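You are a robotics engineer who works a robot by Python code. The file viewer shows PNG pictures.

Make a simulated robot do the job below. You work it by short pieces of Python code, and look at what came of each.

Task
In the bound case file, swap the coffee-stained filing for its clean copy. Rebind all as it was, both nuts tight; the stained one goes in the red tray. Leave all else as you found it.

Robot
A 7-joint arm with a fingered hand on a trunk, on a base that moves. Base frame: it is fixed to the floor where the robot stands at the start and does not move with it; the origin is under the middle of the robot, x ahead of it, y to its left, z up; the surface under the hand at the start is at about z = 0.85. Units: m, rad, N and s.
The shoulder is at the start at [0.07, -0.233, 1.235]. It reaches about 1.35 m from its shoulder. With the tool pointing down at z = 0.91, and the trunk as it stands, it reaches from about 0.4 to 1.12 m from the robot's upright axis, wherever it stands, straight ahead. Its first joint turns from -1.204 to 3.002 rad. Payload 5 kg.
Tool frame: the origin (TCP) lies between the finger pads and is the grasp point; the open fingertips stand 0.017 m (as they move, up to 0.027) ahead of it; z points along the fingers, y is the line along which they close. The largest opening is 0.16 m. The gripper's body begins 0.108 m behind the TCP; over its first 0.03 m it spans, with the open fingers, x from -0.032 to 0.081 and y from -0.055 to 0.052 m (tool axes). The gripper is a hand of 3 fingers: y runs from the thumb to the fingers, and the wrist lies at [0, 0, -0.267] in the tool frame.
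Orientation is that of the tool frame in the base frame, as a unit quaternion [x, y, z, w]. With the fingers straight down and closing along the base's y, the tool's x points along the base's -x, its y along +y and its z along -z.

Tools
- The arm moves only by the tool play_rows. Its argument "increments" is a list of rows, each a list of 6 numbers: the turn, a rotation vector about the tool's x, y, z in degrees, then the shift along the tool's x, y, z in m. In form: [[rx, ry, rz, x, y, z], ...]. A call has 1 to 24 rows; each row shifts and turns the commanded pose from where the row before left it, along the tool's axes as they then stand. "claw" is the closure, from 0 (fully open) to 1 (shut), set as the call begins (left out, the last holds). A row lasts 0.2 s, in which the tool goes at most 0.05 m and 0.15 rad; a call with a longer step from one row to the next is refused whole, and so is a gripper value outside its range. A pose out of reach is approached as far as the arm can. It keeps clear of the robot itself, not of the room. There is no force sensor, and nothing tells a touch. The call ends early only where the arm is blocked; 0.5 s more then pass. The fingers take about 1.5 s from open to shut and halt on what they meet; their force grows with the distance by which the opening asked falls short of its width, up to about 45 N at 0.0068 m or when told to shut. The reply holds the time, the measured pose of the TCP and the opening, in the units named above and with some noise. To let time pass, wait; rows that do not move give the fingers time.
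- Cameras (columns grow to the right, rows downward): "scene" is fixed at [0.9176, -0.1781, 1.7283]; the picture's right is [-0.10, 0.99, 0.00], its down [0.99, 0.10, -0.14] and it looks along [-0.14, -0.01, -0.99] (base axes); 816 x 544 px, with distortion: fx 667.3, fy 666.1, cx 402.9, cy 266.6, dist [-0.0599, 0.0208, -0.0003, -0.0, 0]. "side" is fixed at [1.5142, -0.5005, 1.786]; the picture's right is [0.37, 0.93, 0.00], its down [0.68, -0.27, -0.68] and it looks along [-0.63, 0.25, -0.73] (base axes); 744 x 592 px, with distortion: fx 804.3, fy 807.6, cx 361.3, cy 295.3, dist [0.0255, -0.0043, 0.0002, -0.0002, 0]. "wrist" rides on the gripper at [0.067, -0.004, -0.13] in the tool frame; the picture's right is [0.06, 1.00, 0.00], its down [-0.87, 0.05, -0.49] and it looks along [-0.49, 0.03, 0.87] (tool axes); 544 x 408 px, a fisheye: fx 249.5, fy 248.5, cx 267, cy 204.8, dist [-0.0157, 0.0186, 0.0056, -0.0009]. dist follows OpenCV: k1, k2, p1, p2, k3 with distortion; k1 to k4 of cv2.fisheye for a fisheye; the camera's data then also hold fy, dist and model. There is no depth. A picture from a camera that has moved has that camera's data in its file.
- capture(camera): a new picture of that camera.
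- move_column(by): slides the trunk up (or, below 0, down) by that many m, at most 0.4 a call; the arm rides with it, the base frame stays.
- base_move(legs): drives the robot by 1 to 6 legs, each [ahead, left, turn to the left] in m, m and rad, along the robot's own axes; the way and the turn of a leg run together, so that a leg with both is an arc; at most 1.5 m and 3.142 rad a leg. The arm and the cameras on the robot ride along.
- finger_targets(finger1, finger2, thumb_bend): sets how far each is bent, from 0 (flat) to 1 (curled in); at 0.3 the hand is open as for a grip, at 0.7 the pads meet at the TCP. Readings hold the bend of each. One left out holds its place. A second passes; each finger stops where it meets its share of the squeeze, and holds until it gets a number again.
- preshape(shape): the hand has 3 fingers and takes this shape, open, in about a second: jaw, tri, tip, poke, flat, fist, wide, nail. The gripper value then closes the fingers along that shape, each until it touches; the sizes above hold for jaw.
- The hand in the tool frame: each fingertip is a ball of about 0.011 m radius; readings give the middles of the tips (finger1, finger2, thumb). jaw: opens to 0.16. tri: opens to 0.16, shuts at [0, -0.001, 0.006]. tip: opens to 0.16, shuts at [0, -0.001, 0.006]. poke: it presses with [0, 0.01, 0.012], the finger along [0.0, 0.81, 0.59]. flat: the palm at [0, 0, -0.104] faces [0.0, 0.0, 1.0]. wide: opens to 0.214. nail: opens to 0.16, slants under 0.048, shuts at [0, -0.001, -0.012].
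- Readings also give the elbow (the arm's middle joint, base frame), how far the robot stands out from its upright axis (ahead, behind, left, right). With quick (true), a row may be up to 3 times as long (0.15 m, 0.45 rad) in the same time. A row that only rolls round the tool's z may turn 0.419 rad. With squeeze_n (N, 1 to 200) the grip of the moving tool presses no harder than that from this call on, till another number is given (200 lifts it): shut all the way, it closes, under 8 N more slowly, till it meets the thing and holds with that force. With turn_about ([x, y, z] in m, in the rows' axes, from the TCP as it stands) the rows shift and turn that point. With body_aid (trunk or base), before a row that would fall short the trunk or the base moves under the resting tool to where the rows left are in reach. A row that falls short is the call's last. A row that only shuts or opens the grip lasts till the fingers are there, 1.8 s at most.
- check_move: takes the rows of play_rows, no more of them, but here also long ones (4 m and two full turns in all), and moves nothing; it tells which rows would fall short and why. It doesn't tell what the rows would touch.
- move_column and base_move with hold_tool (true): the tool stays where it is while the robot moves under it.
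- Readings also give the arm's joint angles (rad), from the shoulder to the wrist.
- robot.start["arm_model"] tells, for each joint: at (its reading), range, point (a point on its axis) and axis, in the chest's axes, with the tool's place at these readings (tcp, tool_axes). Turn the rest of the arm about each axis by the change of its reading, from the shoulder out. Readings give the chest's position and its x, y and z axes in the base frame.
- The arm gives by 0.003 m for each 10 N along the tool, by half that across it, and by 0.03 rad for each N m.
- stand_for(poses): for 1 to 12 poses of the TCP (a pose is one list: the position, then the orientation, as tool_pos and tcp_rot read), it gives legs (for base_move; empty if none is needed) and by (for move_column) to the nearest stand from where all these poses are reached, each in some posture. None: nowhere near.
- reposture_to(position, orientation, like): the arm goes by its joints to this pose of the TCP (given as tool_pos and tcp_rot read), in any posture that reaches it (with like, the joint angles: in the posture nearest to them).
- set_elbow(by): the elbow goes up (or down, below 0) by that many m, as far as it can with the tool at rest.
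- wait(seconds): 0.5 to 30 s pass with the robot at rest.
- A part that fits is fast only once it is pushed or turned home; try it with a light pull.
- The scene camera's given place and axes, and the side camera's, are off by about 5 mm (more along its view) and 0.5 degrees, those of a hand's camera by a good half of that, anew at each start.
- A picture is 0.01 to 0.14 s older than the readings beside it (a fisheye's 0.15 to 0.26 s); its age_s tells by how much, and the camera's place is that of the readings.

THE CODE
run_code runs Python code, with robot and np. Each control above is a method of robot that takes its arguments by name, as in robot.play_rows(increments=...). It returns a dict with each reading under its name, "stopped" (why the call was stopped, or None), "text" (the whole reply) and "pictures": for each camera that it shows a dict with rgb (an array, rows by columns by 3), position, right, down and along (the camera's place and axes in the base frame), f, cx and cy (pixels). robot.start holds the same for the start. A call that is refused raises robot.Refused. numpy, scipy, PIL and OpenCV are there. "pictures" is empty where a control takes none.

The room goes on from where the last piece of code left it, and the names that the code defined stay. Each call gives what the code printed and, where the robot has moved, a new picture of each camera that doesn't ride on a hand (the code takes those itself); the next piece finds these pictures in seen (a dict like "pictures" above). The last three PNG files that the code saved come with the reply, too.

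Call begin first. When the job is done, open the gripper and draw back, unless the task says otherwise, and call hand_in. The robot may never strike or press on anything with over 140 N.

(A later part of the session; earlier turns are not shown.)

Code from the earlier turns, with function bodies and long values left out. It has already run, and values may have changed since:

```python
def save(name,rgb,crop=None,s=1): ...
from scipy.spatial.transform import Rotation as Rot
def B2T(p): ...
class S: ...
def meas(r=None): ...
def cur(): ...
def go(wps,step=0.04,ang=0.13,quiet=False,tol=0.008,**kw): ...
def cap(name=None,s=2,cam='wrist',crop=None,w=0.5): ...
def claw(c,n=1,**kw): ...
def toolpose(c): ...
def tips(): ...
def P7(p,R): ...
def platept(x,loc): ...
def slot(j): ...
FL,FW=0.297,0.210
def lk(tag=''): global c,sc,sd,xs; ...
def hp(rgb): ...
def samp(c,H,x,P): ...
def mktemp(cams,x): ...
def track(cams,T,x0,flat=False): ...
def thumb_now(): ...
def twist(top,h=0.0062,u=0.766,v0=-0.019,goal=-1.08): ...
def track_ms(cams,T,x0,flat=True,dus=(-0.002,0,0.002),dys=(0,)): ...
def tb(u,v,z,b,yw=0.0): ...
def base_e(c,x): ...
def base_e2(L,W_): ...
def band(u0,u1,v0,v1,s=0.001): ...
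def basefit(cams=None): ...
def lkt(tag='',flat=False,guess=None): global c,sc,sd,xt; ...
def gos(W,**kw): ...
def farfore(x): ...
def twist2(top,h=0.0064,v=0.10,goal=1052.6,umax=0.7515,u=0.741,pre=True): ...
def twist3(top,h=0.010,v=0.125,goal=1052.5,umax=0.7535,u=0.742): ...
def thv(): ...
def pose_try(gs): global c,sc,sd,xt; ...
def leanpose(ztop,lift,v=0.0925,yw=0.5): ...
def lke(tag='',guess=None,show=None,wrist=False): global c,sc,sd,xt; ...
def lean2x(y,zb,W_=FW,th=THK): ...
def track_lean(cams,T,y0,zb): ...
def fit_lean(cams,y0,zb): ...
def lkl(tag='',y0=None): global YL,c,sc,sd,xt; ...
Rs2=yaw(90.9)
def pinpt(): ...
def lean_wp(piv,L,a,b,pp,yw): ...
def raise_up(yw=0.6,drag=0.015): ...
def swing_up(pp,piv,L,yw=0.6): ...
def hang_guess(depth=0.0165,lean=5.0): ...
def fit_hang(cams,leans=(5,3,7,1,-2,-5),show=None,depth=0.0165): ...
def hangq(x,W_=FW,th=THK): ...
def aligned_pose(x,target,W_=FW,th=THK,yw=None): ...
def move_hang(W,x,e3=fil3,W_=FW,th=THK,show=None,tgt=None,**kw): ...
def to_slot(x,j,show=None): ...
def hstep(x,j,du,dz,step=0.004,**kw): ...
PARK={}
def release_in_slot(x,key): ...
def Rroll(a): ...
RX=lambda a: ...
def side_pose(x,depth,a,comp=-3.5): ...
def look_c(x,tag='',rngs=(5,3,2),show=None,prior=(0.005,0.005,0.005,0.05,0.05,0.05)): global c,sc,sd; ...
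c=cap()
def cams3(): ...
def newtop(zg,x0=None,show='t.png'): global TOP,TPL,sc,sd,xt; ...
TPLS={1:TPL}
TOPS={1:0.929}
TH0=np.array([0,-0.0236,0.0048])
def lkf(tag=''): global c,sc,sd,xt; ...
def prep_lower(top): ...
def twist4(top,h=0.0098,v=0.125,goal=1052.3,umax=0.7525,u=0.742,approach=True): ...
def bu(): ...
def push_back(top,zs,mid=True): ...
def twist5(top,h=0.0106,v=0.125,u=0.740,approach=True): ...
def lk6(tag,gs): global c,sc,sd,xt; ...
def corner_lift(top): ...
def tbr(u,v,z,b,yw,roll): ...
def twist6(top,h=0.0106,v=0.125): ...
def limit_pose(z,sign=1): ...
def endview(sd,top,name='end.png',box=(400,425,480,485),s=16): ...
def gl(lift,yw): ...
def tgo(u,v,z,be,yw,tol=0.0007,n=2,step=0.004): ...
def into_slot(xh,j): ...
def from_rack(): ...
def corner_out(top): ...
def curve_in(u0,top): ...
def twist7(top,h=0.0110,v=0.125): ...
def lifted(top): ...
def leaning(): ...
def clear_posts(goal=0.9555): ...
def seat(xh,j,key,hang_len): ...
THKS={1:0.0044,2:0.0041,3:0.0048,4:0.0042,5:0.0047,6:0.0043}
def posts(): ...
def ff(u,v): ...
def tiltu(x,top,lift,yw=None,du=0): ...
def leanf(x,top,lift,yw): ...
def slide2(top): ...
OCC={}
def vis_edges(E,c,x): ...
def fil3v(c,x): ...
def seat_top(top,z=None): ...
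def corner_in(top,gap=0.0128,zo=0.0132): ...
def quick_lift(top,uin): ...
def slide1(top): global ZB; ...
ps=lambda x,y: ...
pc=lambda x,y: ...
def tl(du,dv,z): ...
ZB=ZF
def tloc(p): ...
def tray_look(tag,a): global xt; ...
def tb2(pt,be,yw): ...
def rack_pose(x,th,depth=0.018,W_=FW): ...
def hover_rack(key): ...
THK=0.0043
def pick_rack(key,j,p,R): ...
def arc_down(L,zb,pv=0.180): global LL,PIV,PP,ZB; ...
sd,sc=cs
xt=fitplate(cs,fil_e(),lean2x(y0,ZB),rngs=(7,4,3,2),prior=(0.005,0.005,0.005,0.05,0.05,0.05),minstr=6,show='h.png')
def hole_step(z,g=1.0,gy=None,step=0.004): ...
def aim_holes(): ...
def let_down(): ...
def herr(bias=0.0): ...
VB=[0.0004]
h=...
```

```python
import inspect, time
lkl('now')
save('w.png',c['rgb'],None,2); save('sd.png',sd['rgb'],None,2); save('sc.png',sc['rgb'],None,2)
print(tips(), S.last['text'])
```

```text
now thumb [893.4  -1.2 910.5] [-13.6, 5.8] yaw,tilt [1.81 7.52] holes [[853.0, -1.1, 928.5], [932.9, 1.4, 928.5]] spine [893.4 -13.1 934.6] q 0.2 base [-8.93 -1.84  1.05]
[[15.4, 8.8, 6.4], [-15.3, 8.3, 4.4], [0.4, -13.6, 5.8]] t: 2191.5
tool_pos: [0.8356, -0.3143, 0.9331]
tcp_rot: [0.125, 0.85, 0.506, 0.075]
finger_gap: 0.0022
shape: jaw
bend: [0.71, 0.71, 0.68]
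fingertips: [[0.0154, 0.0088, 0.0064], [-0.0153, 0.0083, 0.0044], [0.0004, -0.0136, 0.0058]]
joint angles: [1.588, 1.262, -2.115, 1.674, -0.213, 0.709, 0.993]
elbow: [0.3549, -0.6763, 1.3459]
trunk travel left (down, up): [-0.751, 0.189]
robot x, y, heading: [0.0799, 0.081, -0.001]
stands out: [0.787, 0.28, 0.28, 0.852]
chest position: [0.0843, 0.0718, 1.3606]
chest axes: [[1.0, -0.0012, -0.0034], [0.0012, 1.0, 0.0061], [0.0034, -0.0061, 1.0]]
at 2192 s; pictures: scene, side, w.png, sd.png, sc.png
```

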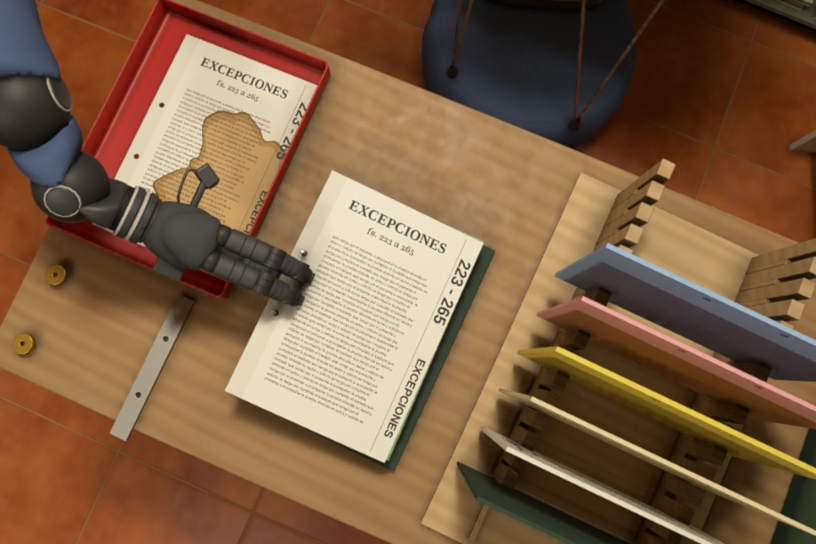

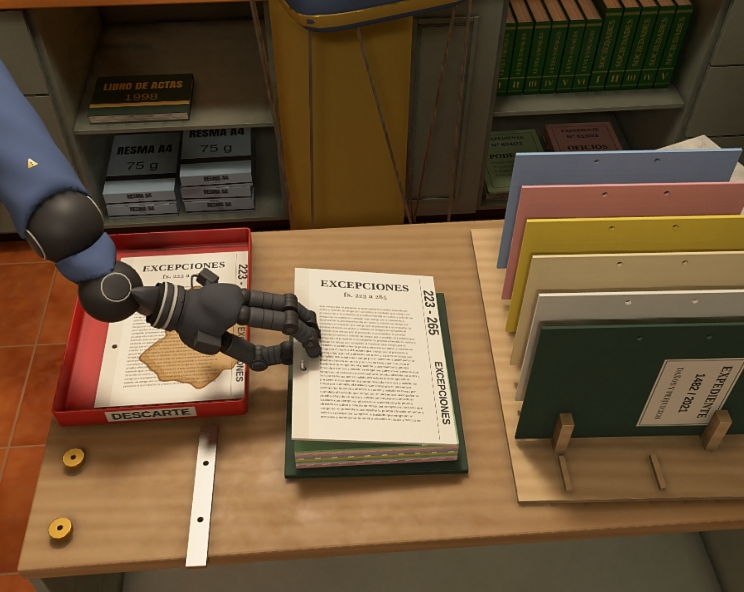

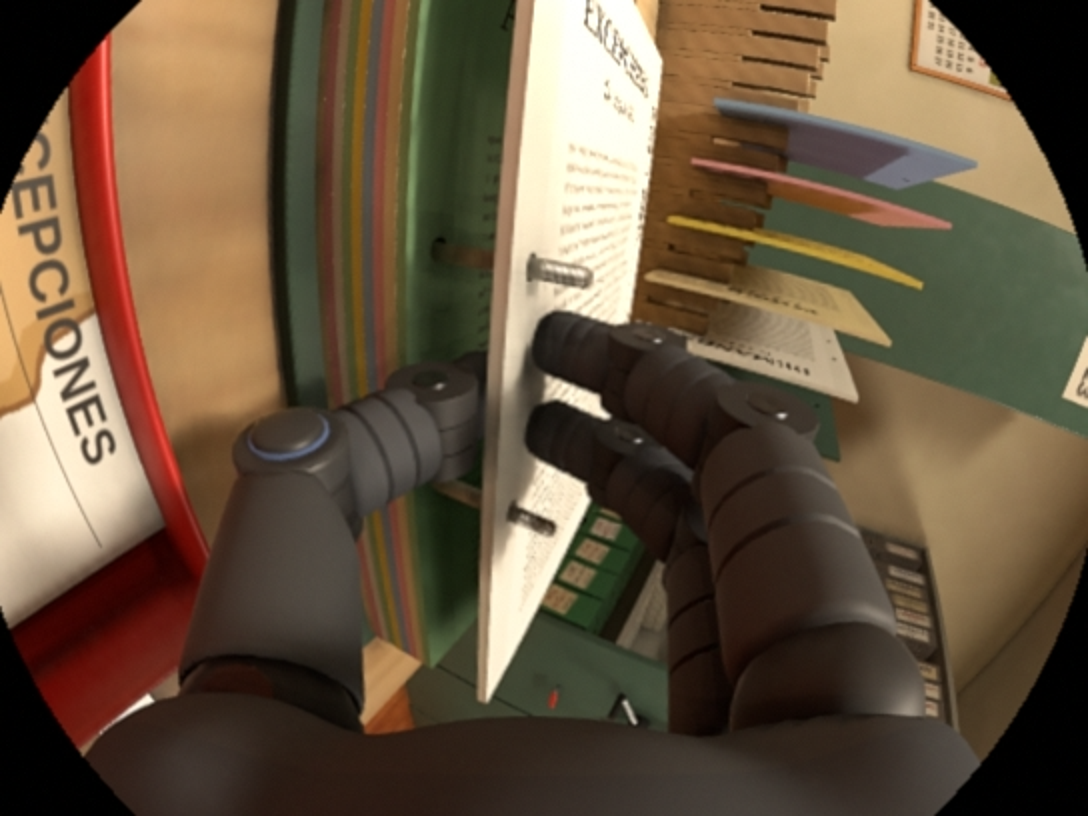

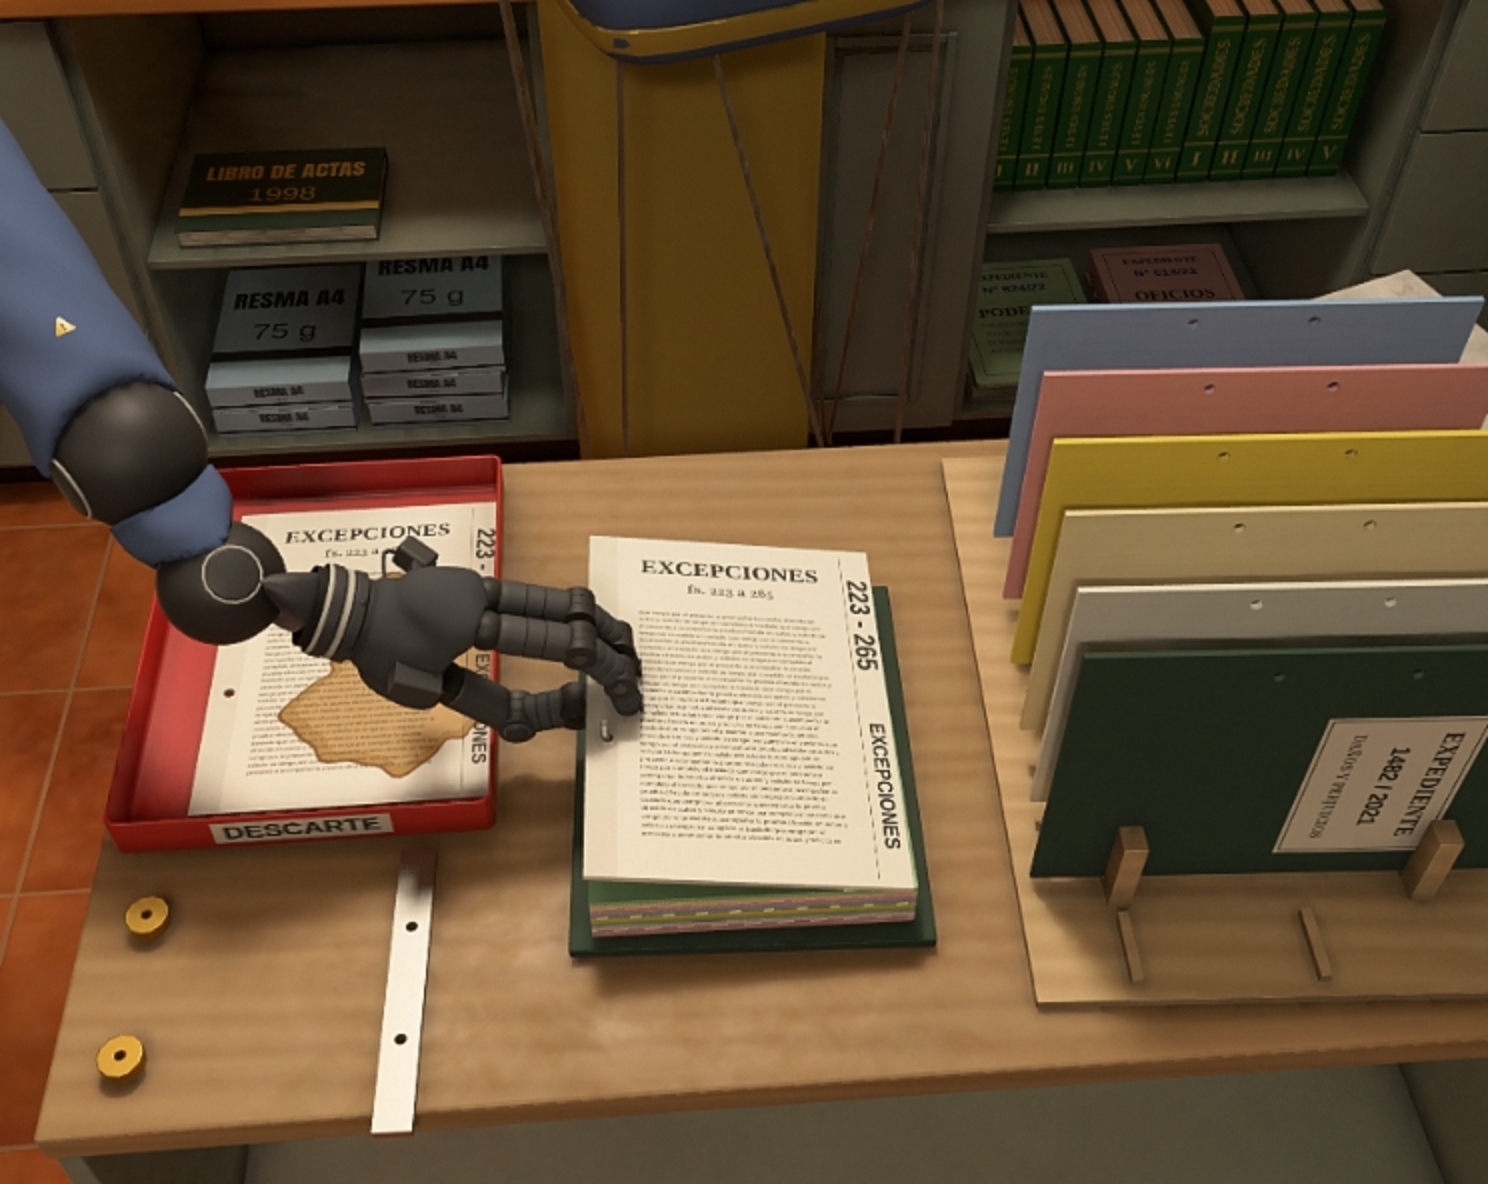

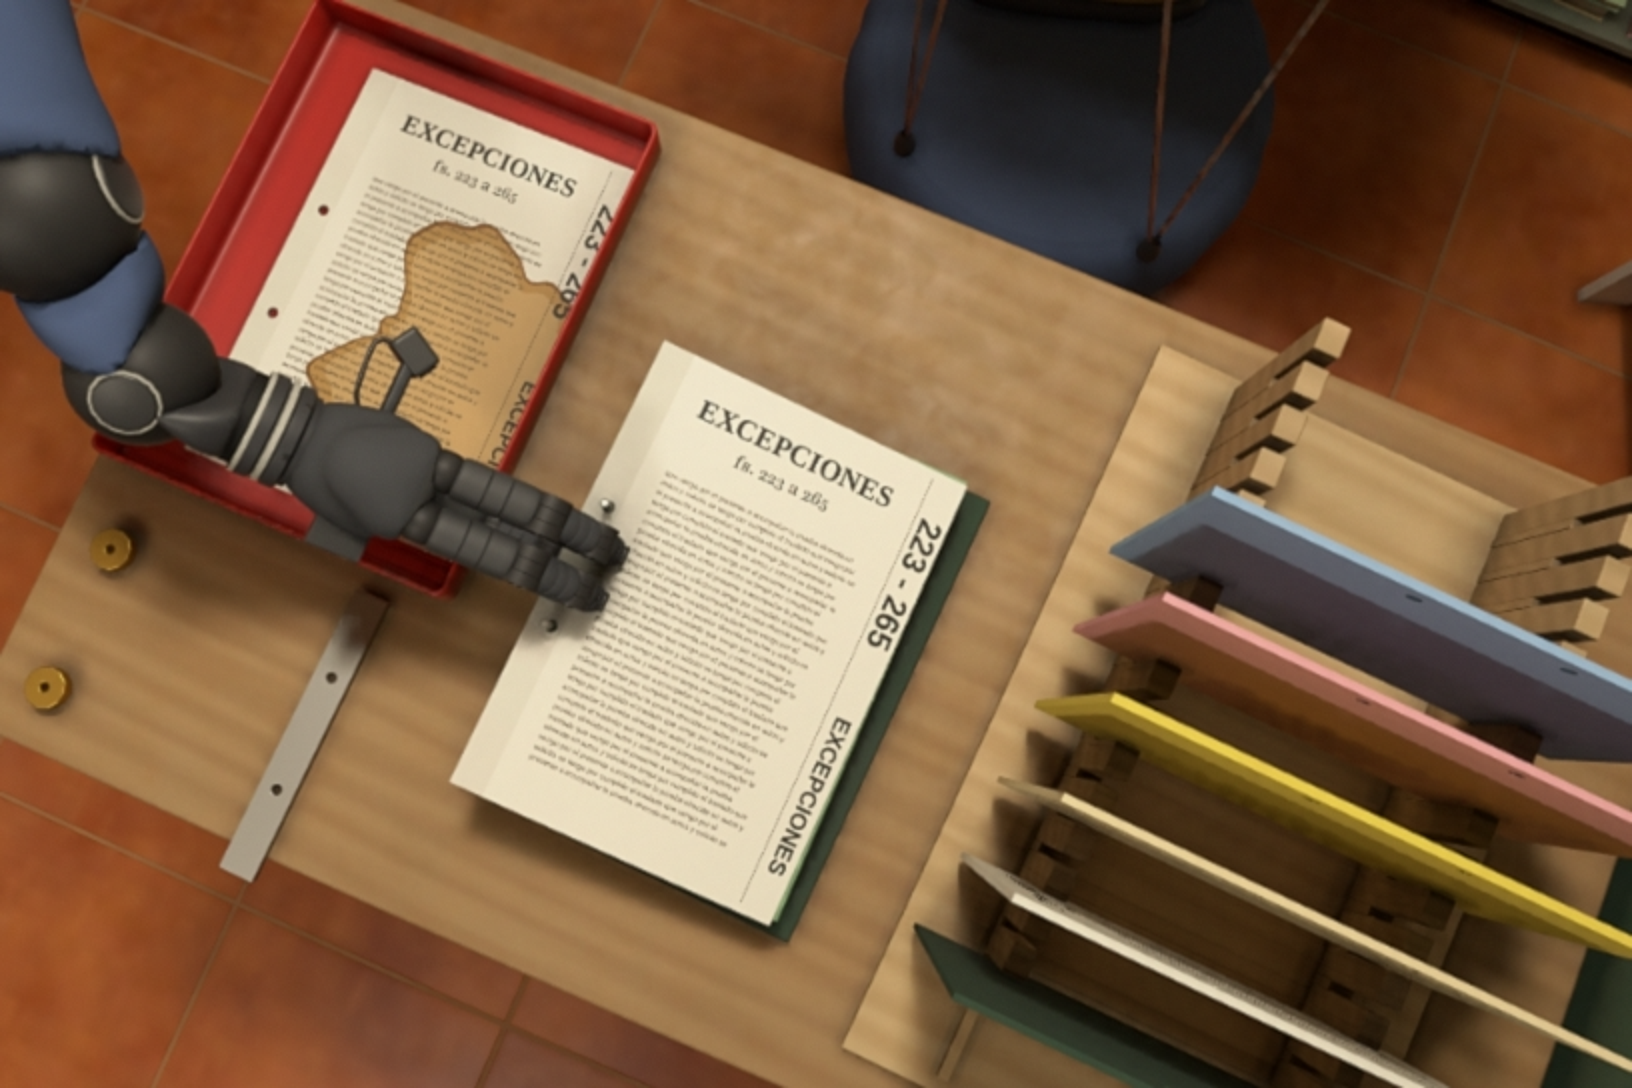

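```python
S.last=robot.finger_targets(finger1=0.62,finger2=0.62); print(tips())
lkl('open')
def thball():
    t=np.array(S.last['fingertips'])[2]*[0,1,1];p,R=meas();return B2T(p+R@t)
print(thball())
for d in ([0,-0.006,-0.002],[0,-0.006,-0.001]):
    go([(cur()+d,None)],step=0.003,quiet=True); lkl('out'); print(np.round(thball()*1000,1))
save('w.png',c['rgb'],None,2)
```

```text
[[15.4, 23.9, 6.1], [-14.7, 24.1, 6.0], [0.2, -14.8, 5.4]]
open thumb [893.7  -1.8 909.9] [-14.8, 5.4] yaw,tilt [1.84 7.79] holes [[853.0, -1.0, 929.4], [933.0, 1.6, 929.4]] spine [893.4 -13.  935.6] q 0.21 base [-8.94 -1.84  1.05]
[0.8929 0.003  0.9172]
out thumb [894.5  -6.6 907.6] [-14.8, 5.4] yaw,tilt [1.64 6.96] holes [[852.4, -1.6, 926.6], [932.4, 0.7, 926.6]] spine [892.8 -13.8 932.6] q 0.21 base [-8.93 -1.84  1.05]
[894.4  -2.1 914.5]
out thumb [894.6 -12.4 906.6] [-14.8, 5.4] yaw,tilt [1.67 6.38] holes [[852.4, -1.6, 924.7], [932.4, 0.7, 924.7]] spine [892.8 -13.8 930.5] q 0.21 base [-8.93 -1.85  1.05]
[894.1  -7.6 913.5]
at 2196 s; pictures: scene, side, w.png
```

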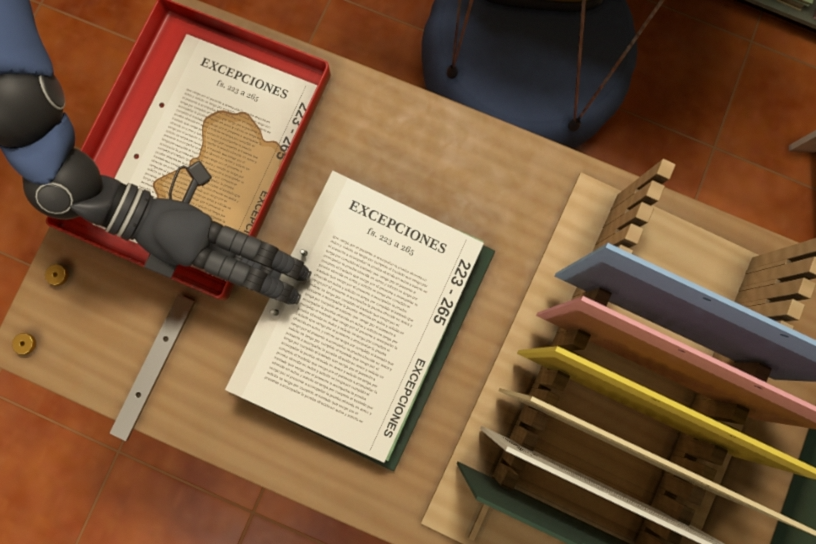

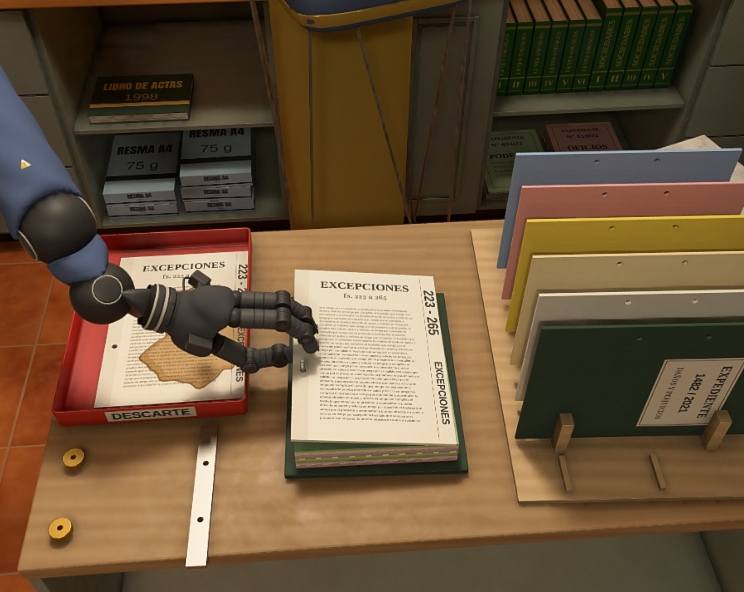

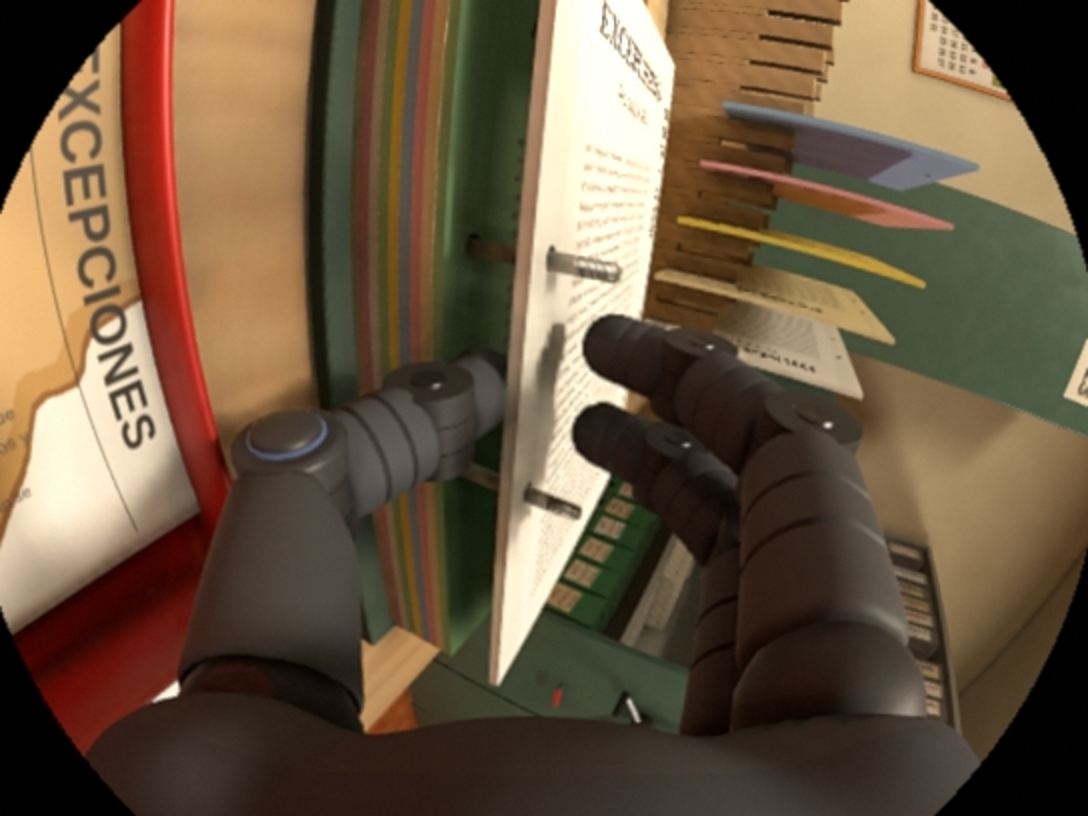

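```python
for d in ([0,-0.007,0.0],[0,-0.005,0.0],[0,-0.005,0.0],[0,-0.008,0.002]):
    go([(cur()+d,None)],step=0.003,quiet=True); lkl('out'); print(np.round(thball()*1000,1))
save('w.png',c['rgb'],None,2)
```

```text
out thumb [894.3 -19.5 906.1] [-14.8, 5.4] yaw,tilt [1.69 6.1 ] holes [[852.2, -1.6, 923.7], [932.2, 0.8, 923.7]] spine [892.6 -13.8 929.5] q 0.21 base [-8.93 -1.85  1.05]
[893.8 -14.5 912.8]
out thumb [893.1 -25.  906.7] [-14.8, 5.4] yaw,tilt [1.81 5.44] holes [[852.1, -1.4, 921.5], [932.1, 1.1, 921.5]] spine [892.5 -13.7 927.1] q 0.2 base [-8.93 -1.85  1.05]
[892.9 -19.9 914.3]
out thumb [893.7 -30.7 905.3] [-13.9, 3.8] yaw,tilt [ 2.2  -0.05] holes [[852.4, -0.9, 902.7], [932.4, 2.1, 902.7]] spine [892.9 -13.4 907. ] q 0.2 base [-8.89 -1.79  1.04]
[893.1 -26.9 913.7]
out thumb [893.5 -37.  909. ] [-13.9, 3.8] yaw,tilt [ 2.2  -0.05] holes [[852.4, -0.9, 902.7], [932.4, 2.2, 902.7]] spine [892.9 -13.4 907. ] q 0.2 base [-8.89 -1.79  1.04]
[893.2 -33.  918.6]
at 2202 s; pictures: scene, side, w.png
```

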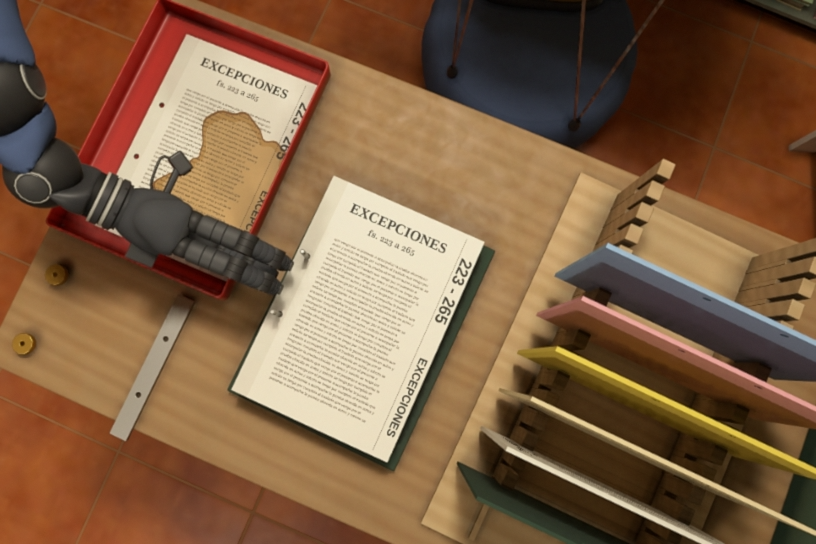

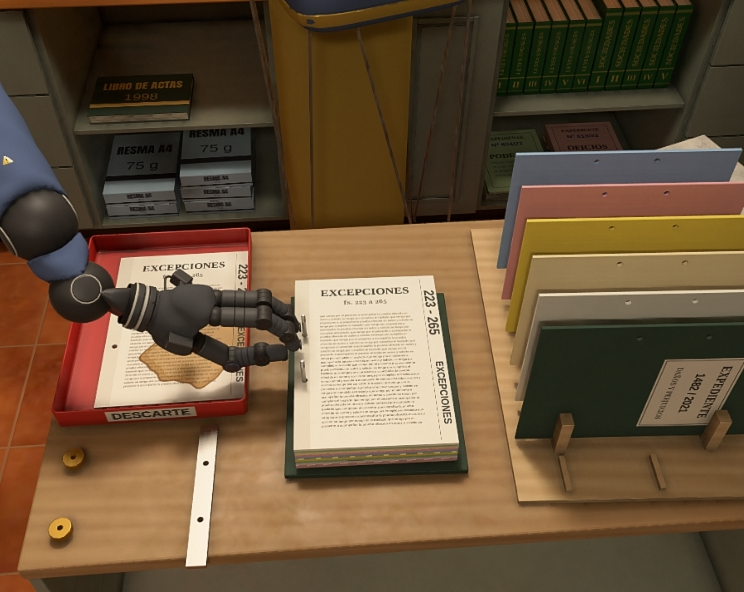

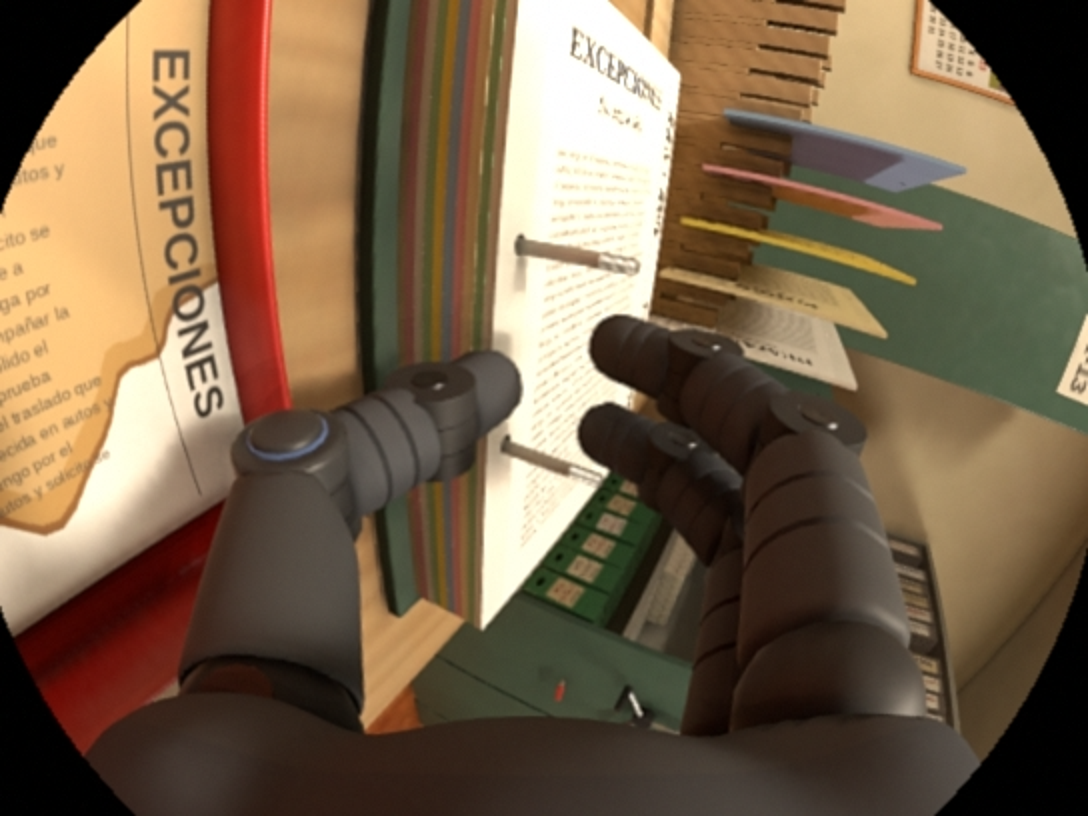

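```python
def pick_rack(key,j,p,R):
    x=PARK[key]['x'];pm=B2T(toolpose(cap())[0]);pm=(pm+B2T(meas()[0]))/2;e=pm-cur()
    go([(p-e*[0.7,0.7,0.7],R)],step=0.008,quiet=True)
    claw(1,4,squeeze_n=35);print(tips(),S.last['finger_gap']);OCC.pop(key,None)
    x=move_hang([(cur()+[0,0,0.012],None)],x,tgt=slot(j),step=0.003)
    m=hangq(x,FW,THK)[0]
    if m[2]-slot(j)[2]<-0.056: raise RuntimeError('not lifted')
    x=move_hang([(cur()+[0,0,0.085],None)],x,tgt=slot(j),step=0.008,show='h.png')
    return x
def leave():
    go([(cur()+[0,-0.015,0.02],None),(cur()+[0,-0.02,0.10],None)],step=0.02,quiet=True);claw(0.86,2,squeeze_n=200)
leave()
print(PARK.keys(),OCC.keys(),TPLS.keys())
THK=THKS[5];PK,RKp=hover_rack(5);print(PK)
```

```text
dict_keys([1, 'clean', 2, 3, 4, 5]) dict_keys(['cover', 1, 2, 3, 4, 5]) dict_keys([1, 2, 3, 4, 5, 6, 7])
[[15.6, 21.8, 6.3], [-14.6, 22.2, 5.7], [-0.2, -22.9, 5.8]] tool vs aim [-0.6  0.5 40. ]
[0.7313 0.434  1.1166]
at 2216 s; pictures: scene, side, w.png
```

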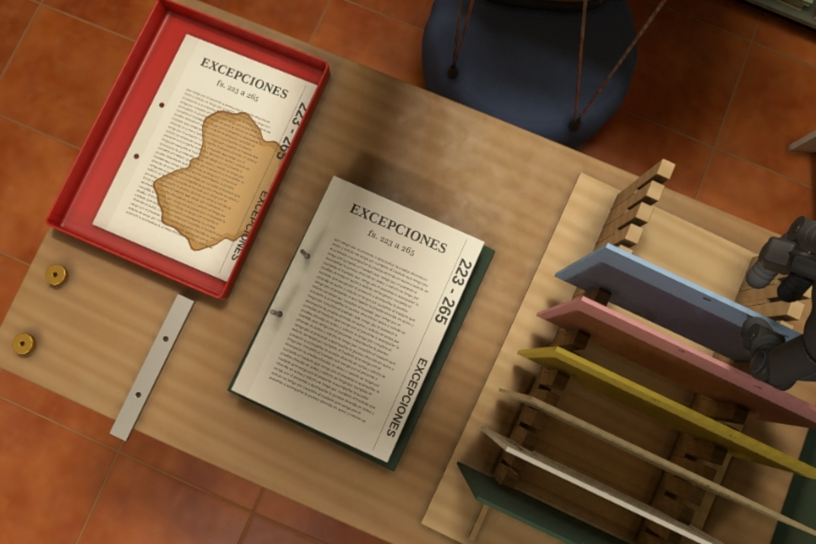

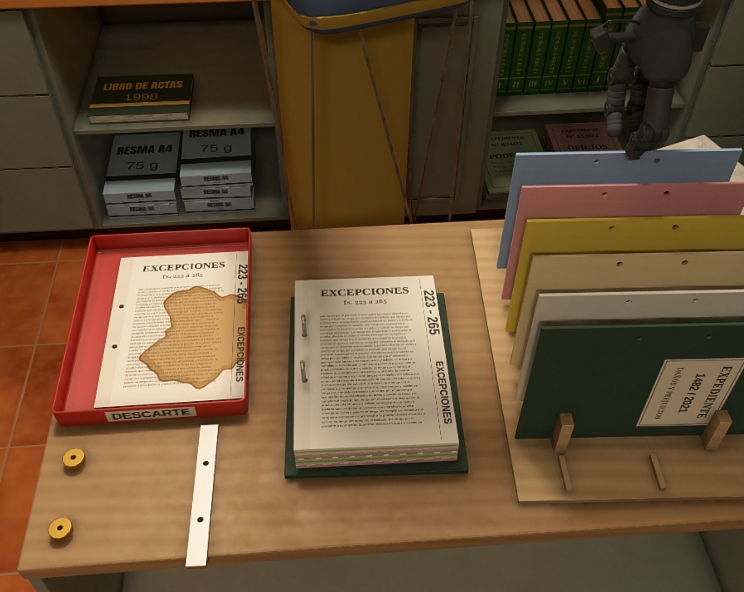

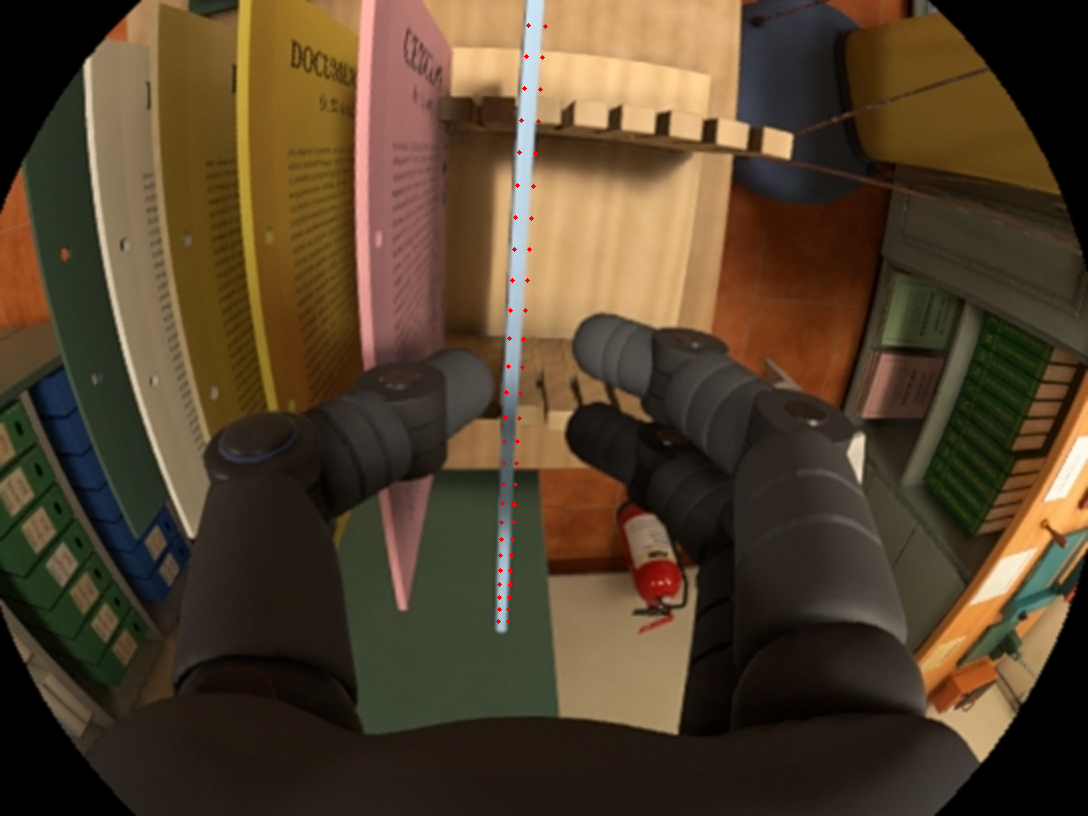

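```python
xh=pick_rack(5,10,PK,RKp)
```

```text
[[14.5, 6.2, 6.8], [-15.4, 5.6, 4.2], [0.5, -14.9, 2.9]] 0.0041
bottom [736.9 433.4 938.2] yaw 1.24 roll 0.13 lean -0.45
     sd [0.08 0.08 0.16] [0.04 0.04 0.05] inl 134/138 vs carried [ 1.8 -0.4  1.6] vs slot [ -0.4  -1.6 -46.4] gap 0.0041
bottom [ 739.4  431.5 1023.8] yaw 1.99 roll -0.29 lean -1.11
     sd [0.09 0.07 0.15] [0.04 0.05 0.05] inl 129/132 vs carried [ 2.5 -1.9  0.6] vs slot [ 2.1 -3.5 39.2] gap 0.0043
at 2225 s; pictures: scene, side, h.png
```

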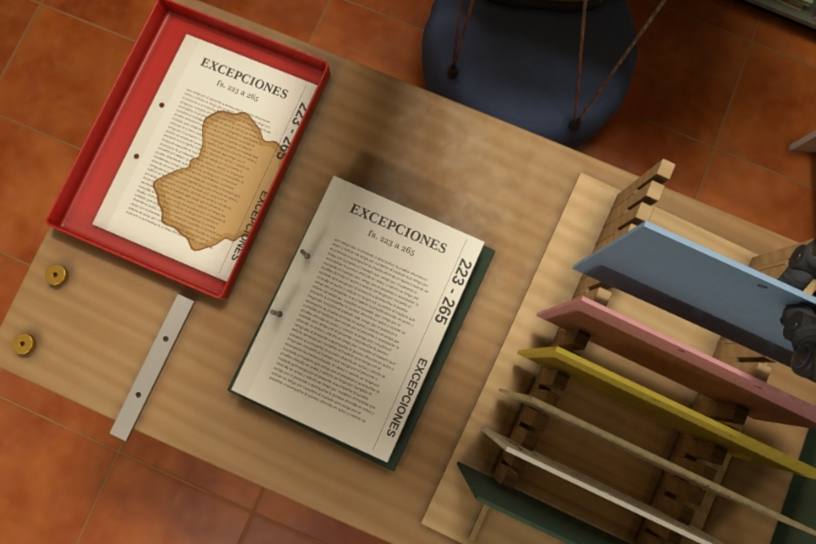

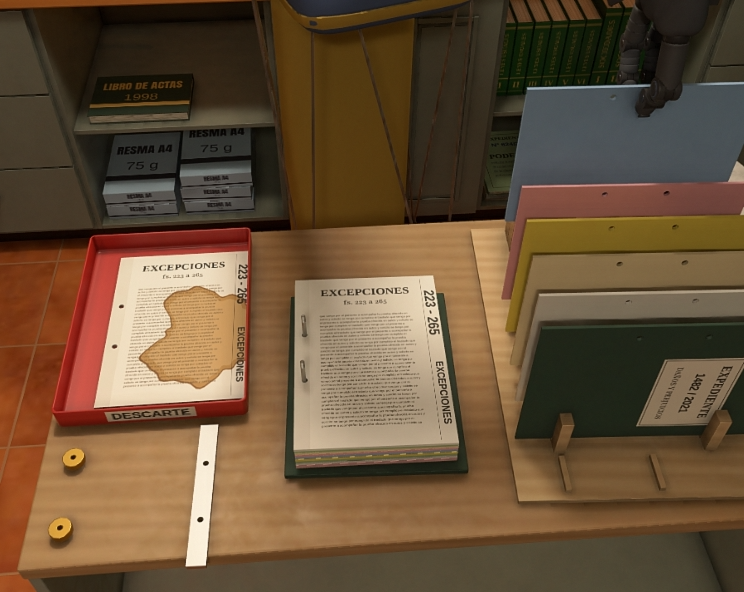

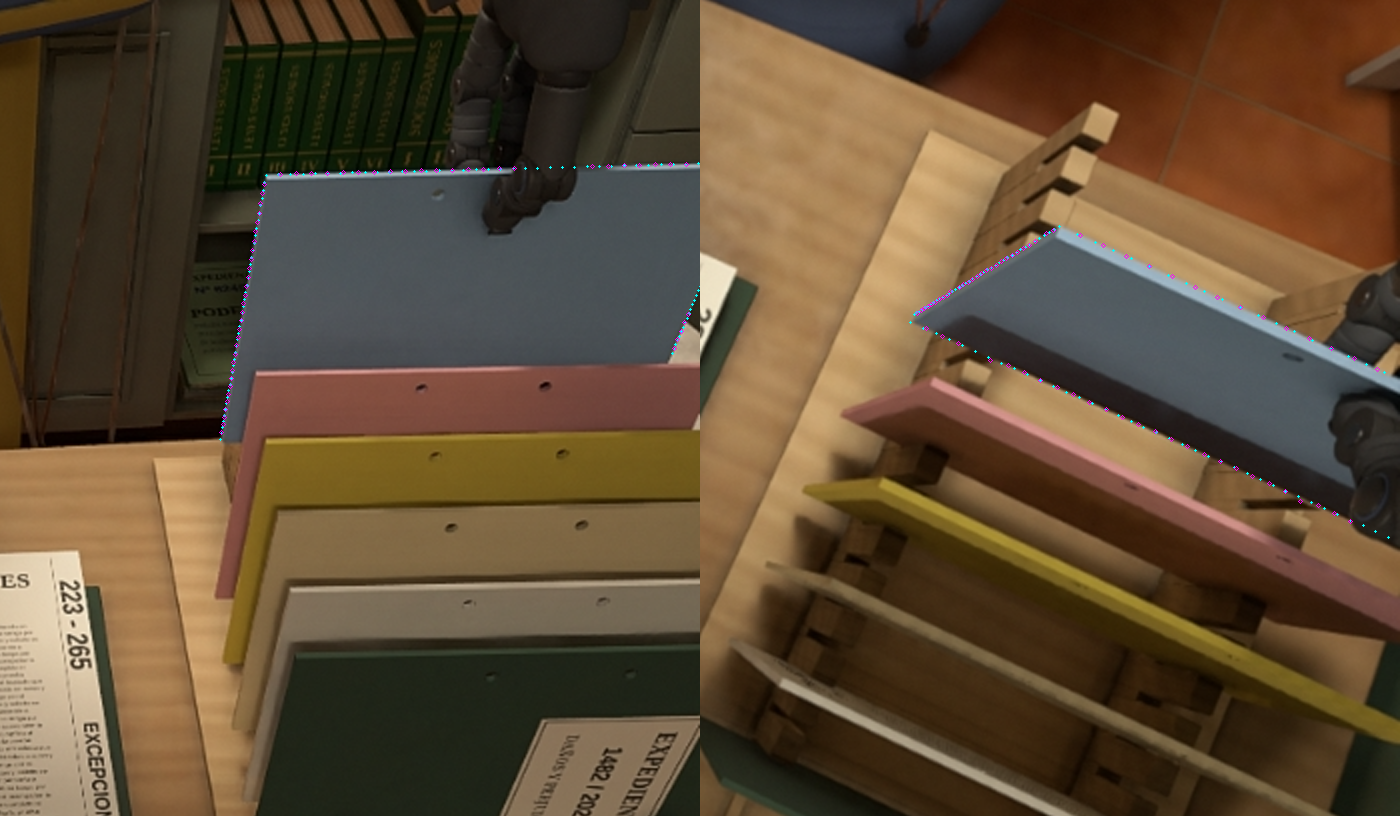

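```python
def out_of_rack(xh):
    p=cur()
    xh=move_hang([(np.r_[p[0],0.11,p[2]],None),(np.array([0.88,0.11,1.19]),Rs2)],xh,step=0.025)
    xh=fit_hang(cams3(),show='h.png');m,d,t=hangq(xh,FW,THK);pm=B2T(meas()[0]+meas()[1]@pinpt())
    print('pinch pt',np.round(pm*1000,1),'bottom',np.round(m*1000,1),'len',np.linalg.norm(pm-m),tips());return xh,np.linalg.norm(pm-m)
xh,Lh=out_of_rack(xh)
```

```text
bottom [ 895.9  109.  1000.4] yaw 2.03 roll -0.48 lean -3.42
     sd [0.04 0.06 0.08] [0.03 0.03 0.03] inl 193/209 vs carried [-0.5  1.7  0.2]  gap 0.0043
lean start 5 sd [0.04 0.06 0.08] [0.03 0.02 0.03] inl 191/210
bottom [ 896.1  109.  1000.5] yaw 2.03 roll -0.48 lean -3.45
pinch pt [ 886.4  110.6 1186.5] bottom [ 896.1  109.  1000.5] len 0.18633343385413362 [[15.3, 5.3, 6.6], [-15.4, 5.6, 4.2], [0.5, -14.9, 2.9]]
at 2231 s; pictures: scene, side, h.png
```

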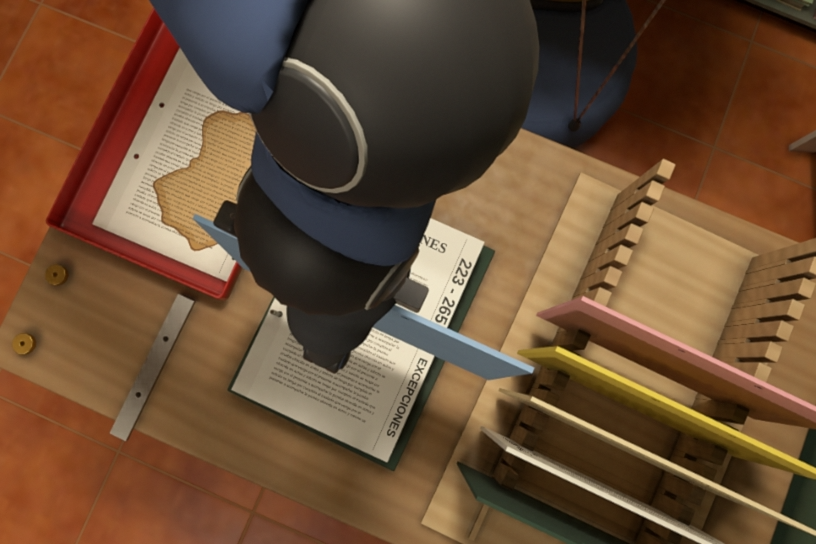

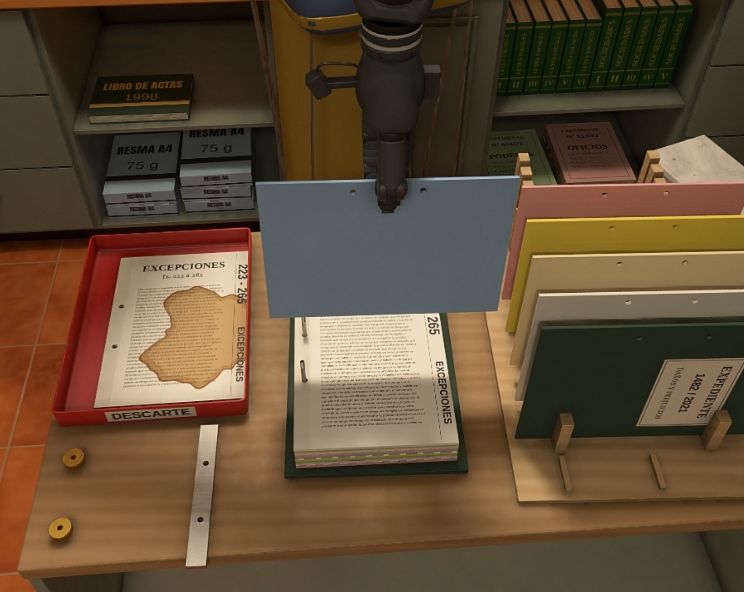

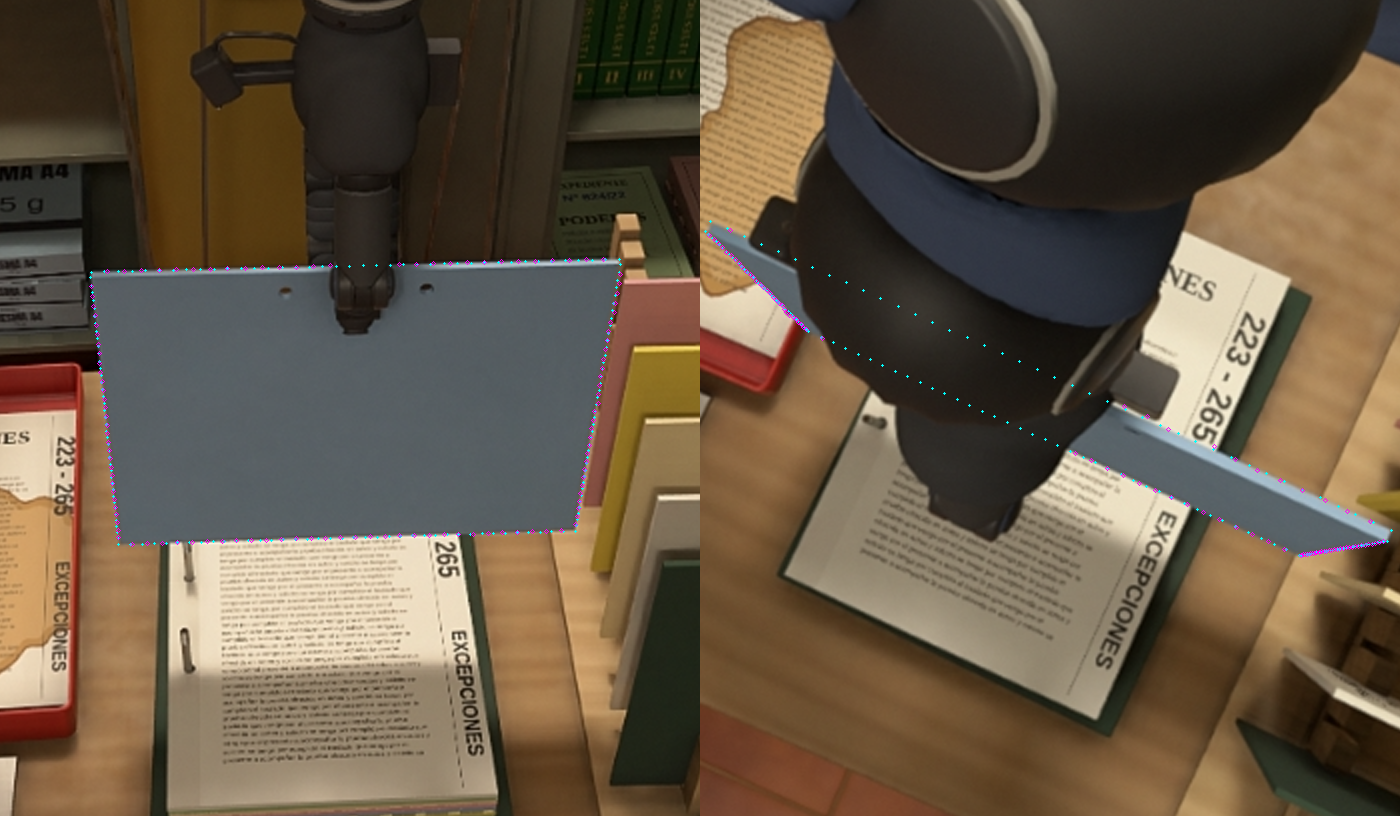

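```python
def lean2x(y,zb,W_=None,th=None):
    "y=(u,v of hole midpoint, yaw, tilt); fore-edge's lower corner rests at height zb"
    W_=W_ or FW;th=th or THK
    R=Rot.from_rotvec([0,0,y[2]])*Rot.from_rotvec([-y[3],0,0]);h=R.apply([0,-0.091,-th/2]);f=R.apply([0,W_/2,-th])
    return np.r_[y[0]-h[0],y[1]-h[1],zb-f[2],R.as_rotvec()]
TPL=TPLS[5];THK=0.0046
y0=arc_down(Lh,zb=TOPS[6]);lkl('',y0)
save('w.png',c['rgb'],None,2)
```

```text
 thumb [894.2   5.  973.7] [-16.0, 4.1] yaw,tilt [ 2.27 25.96] holes [[854.4, 2.6, 992.9], [934.4, 5.8, 992.9]] spine [ 894.8   -6.4 1003.2] q 0.44 base [-8.92 -1.79  1.04]
at 2243 s; pictures: scene, side, w.png
```

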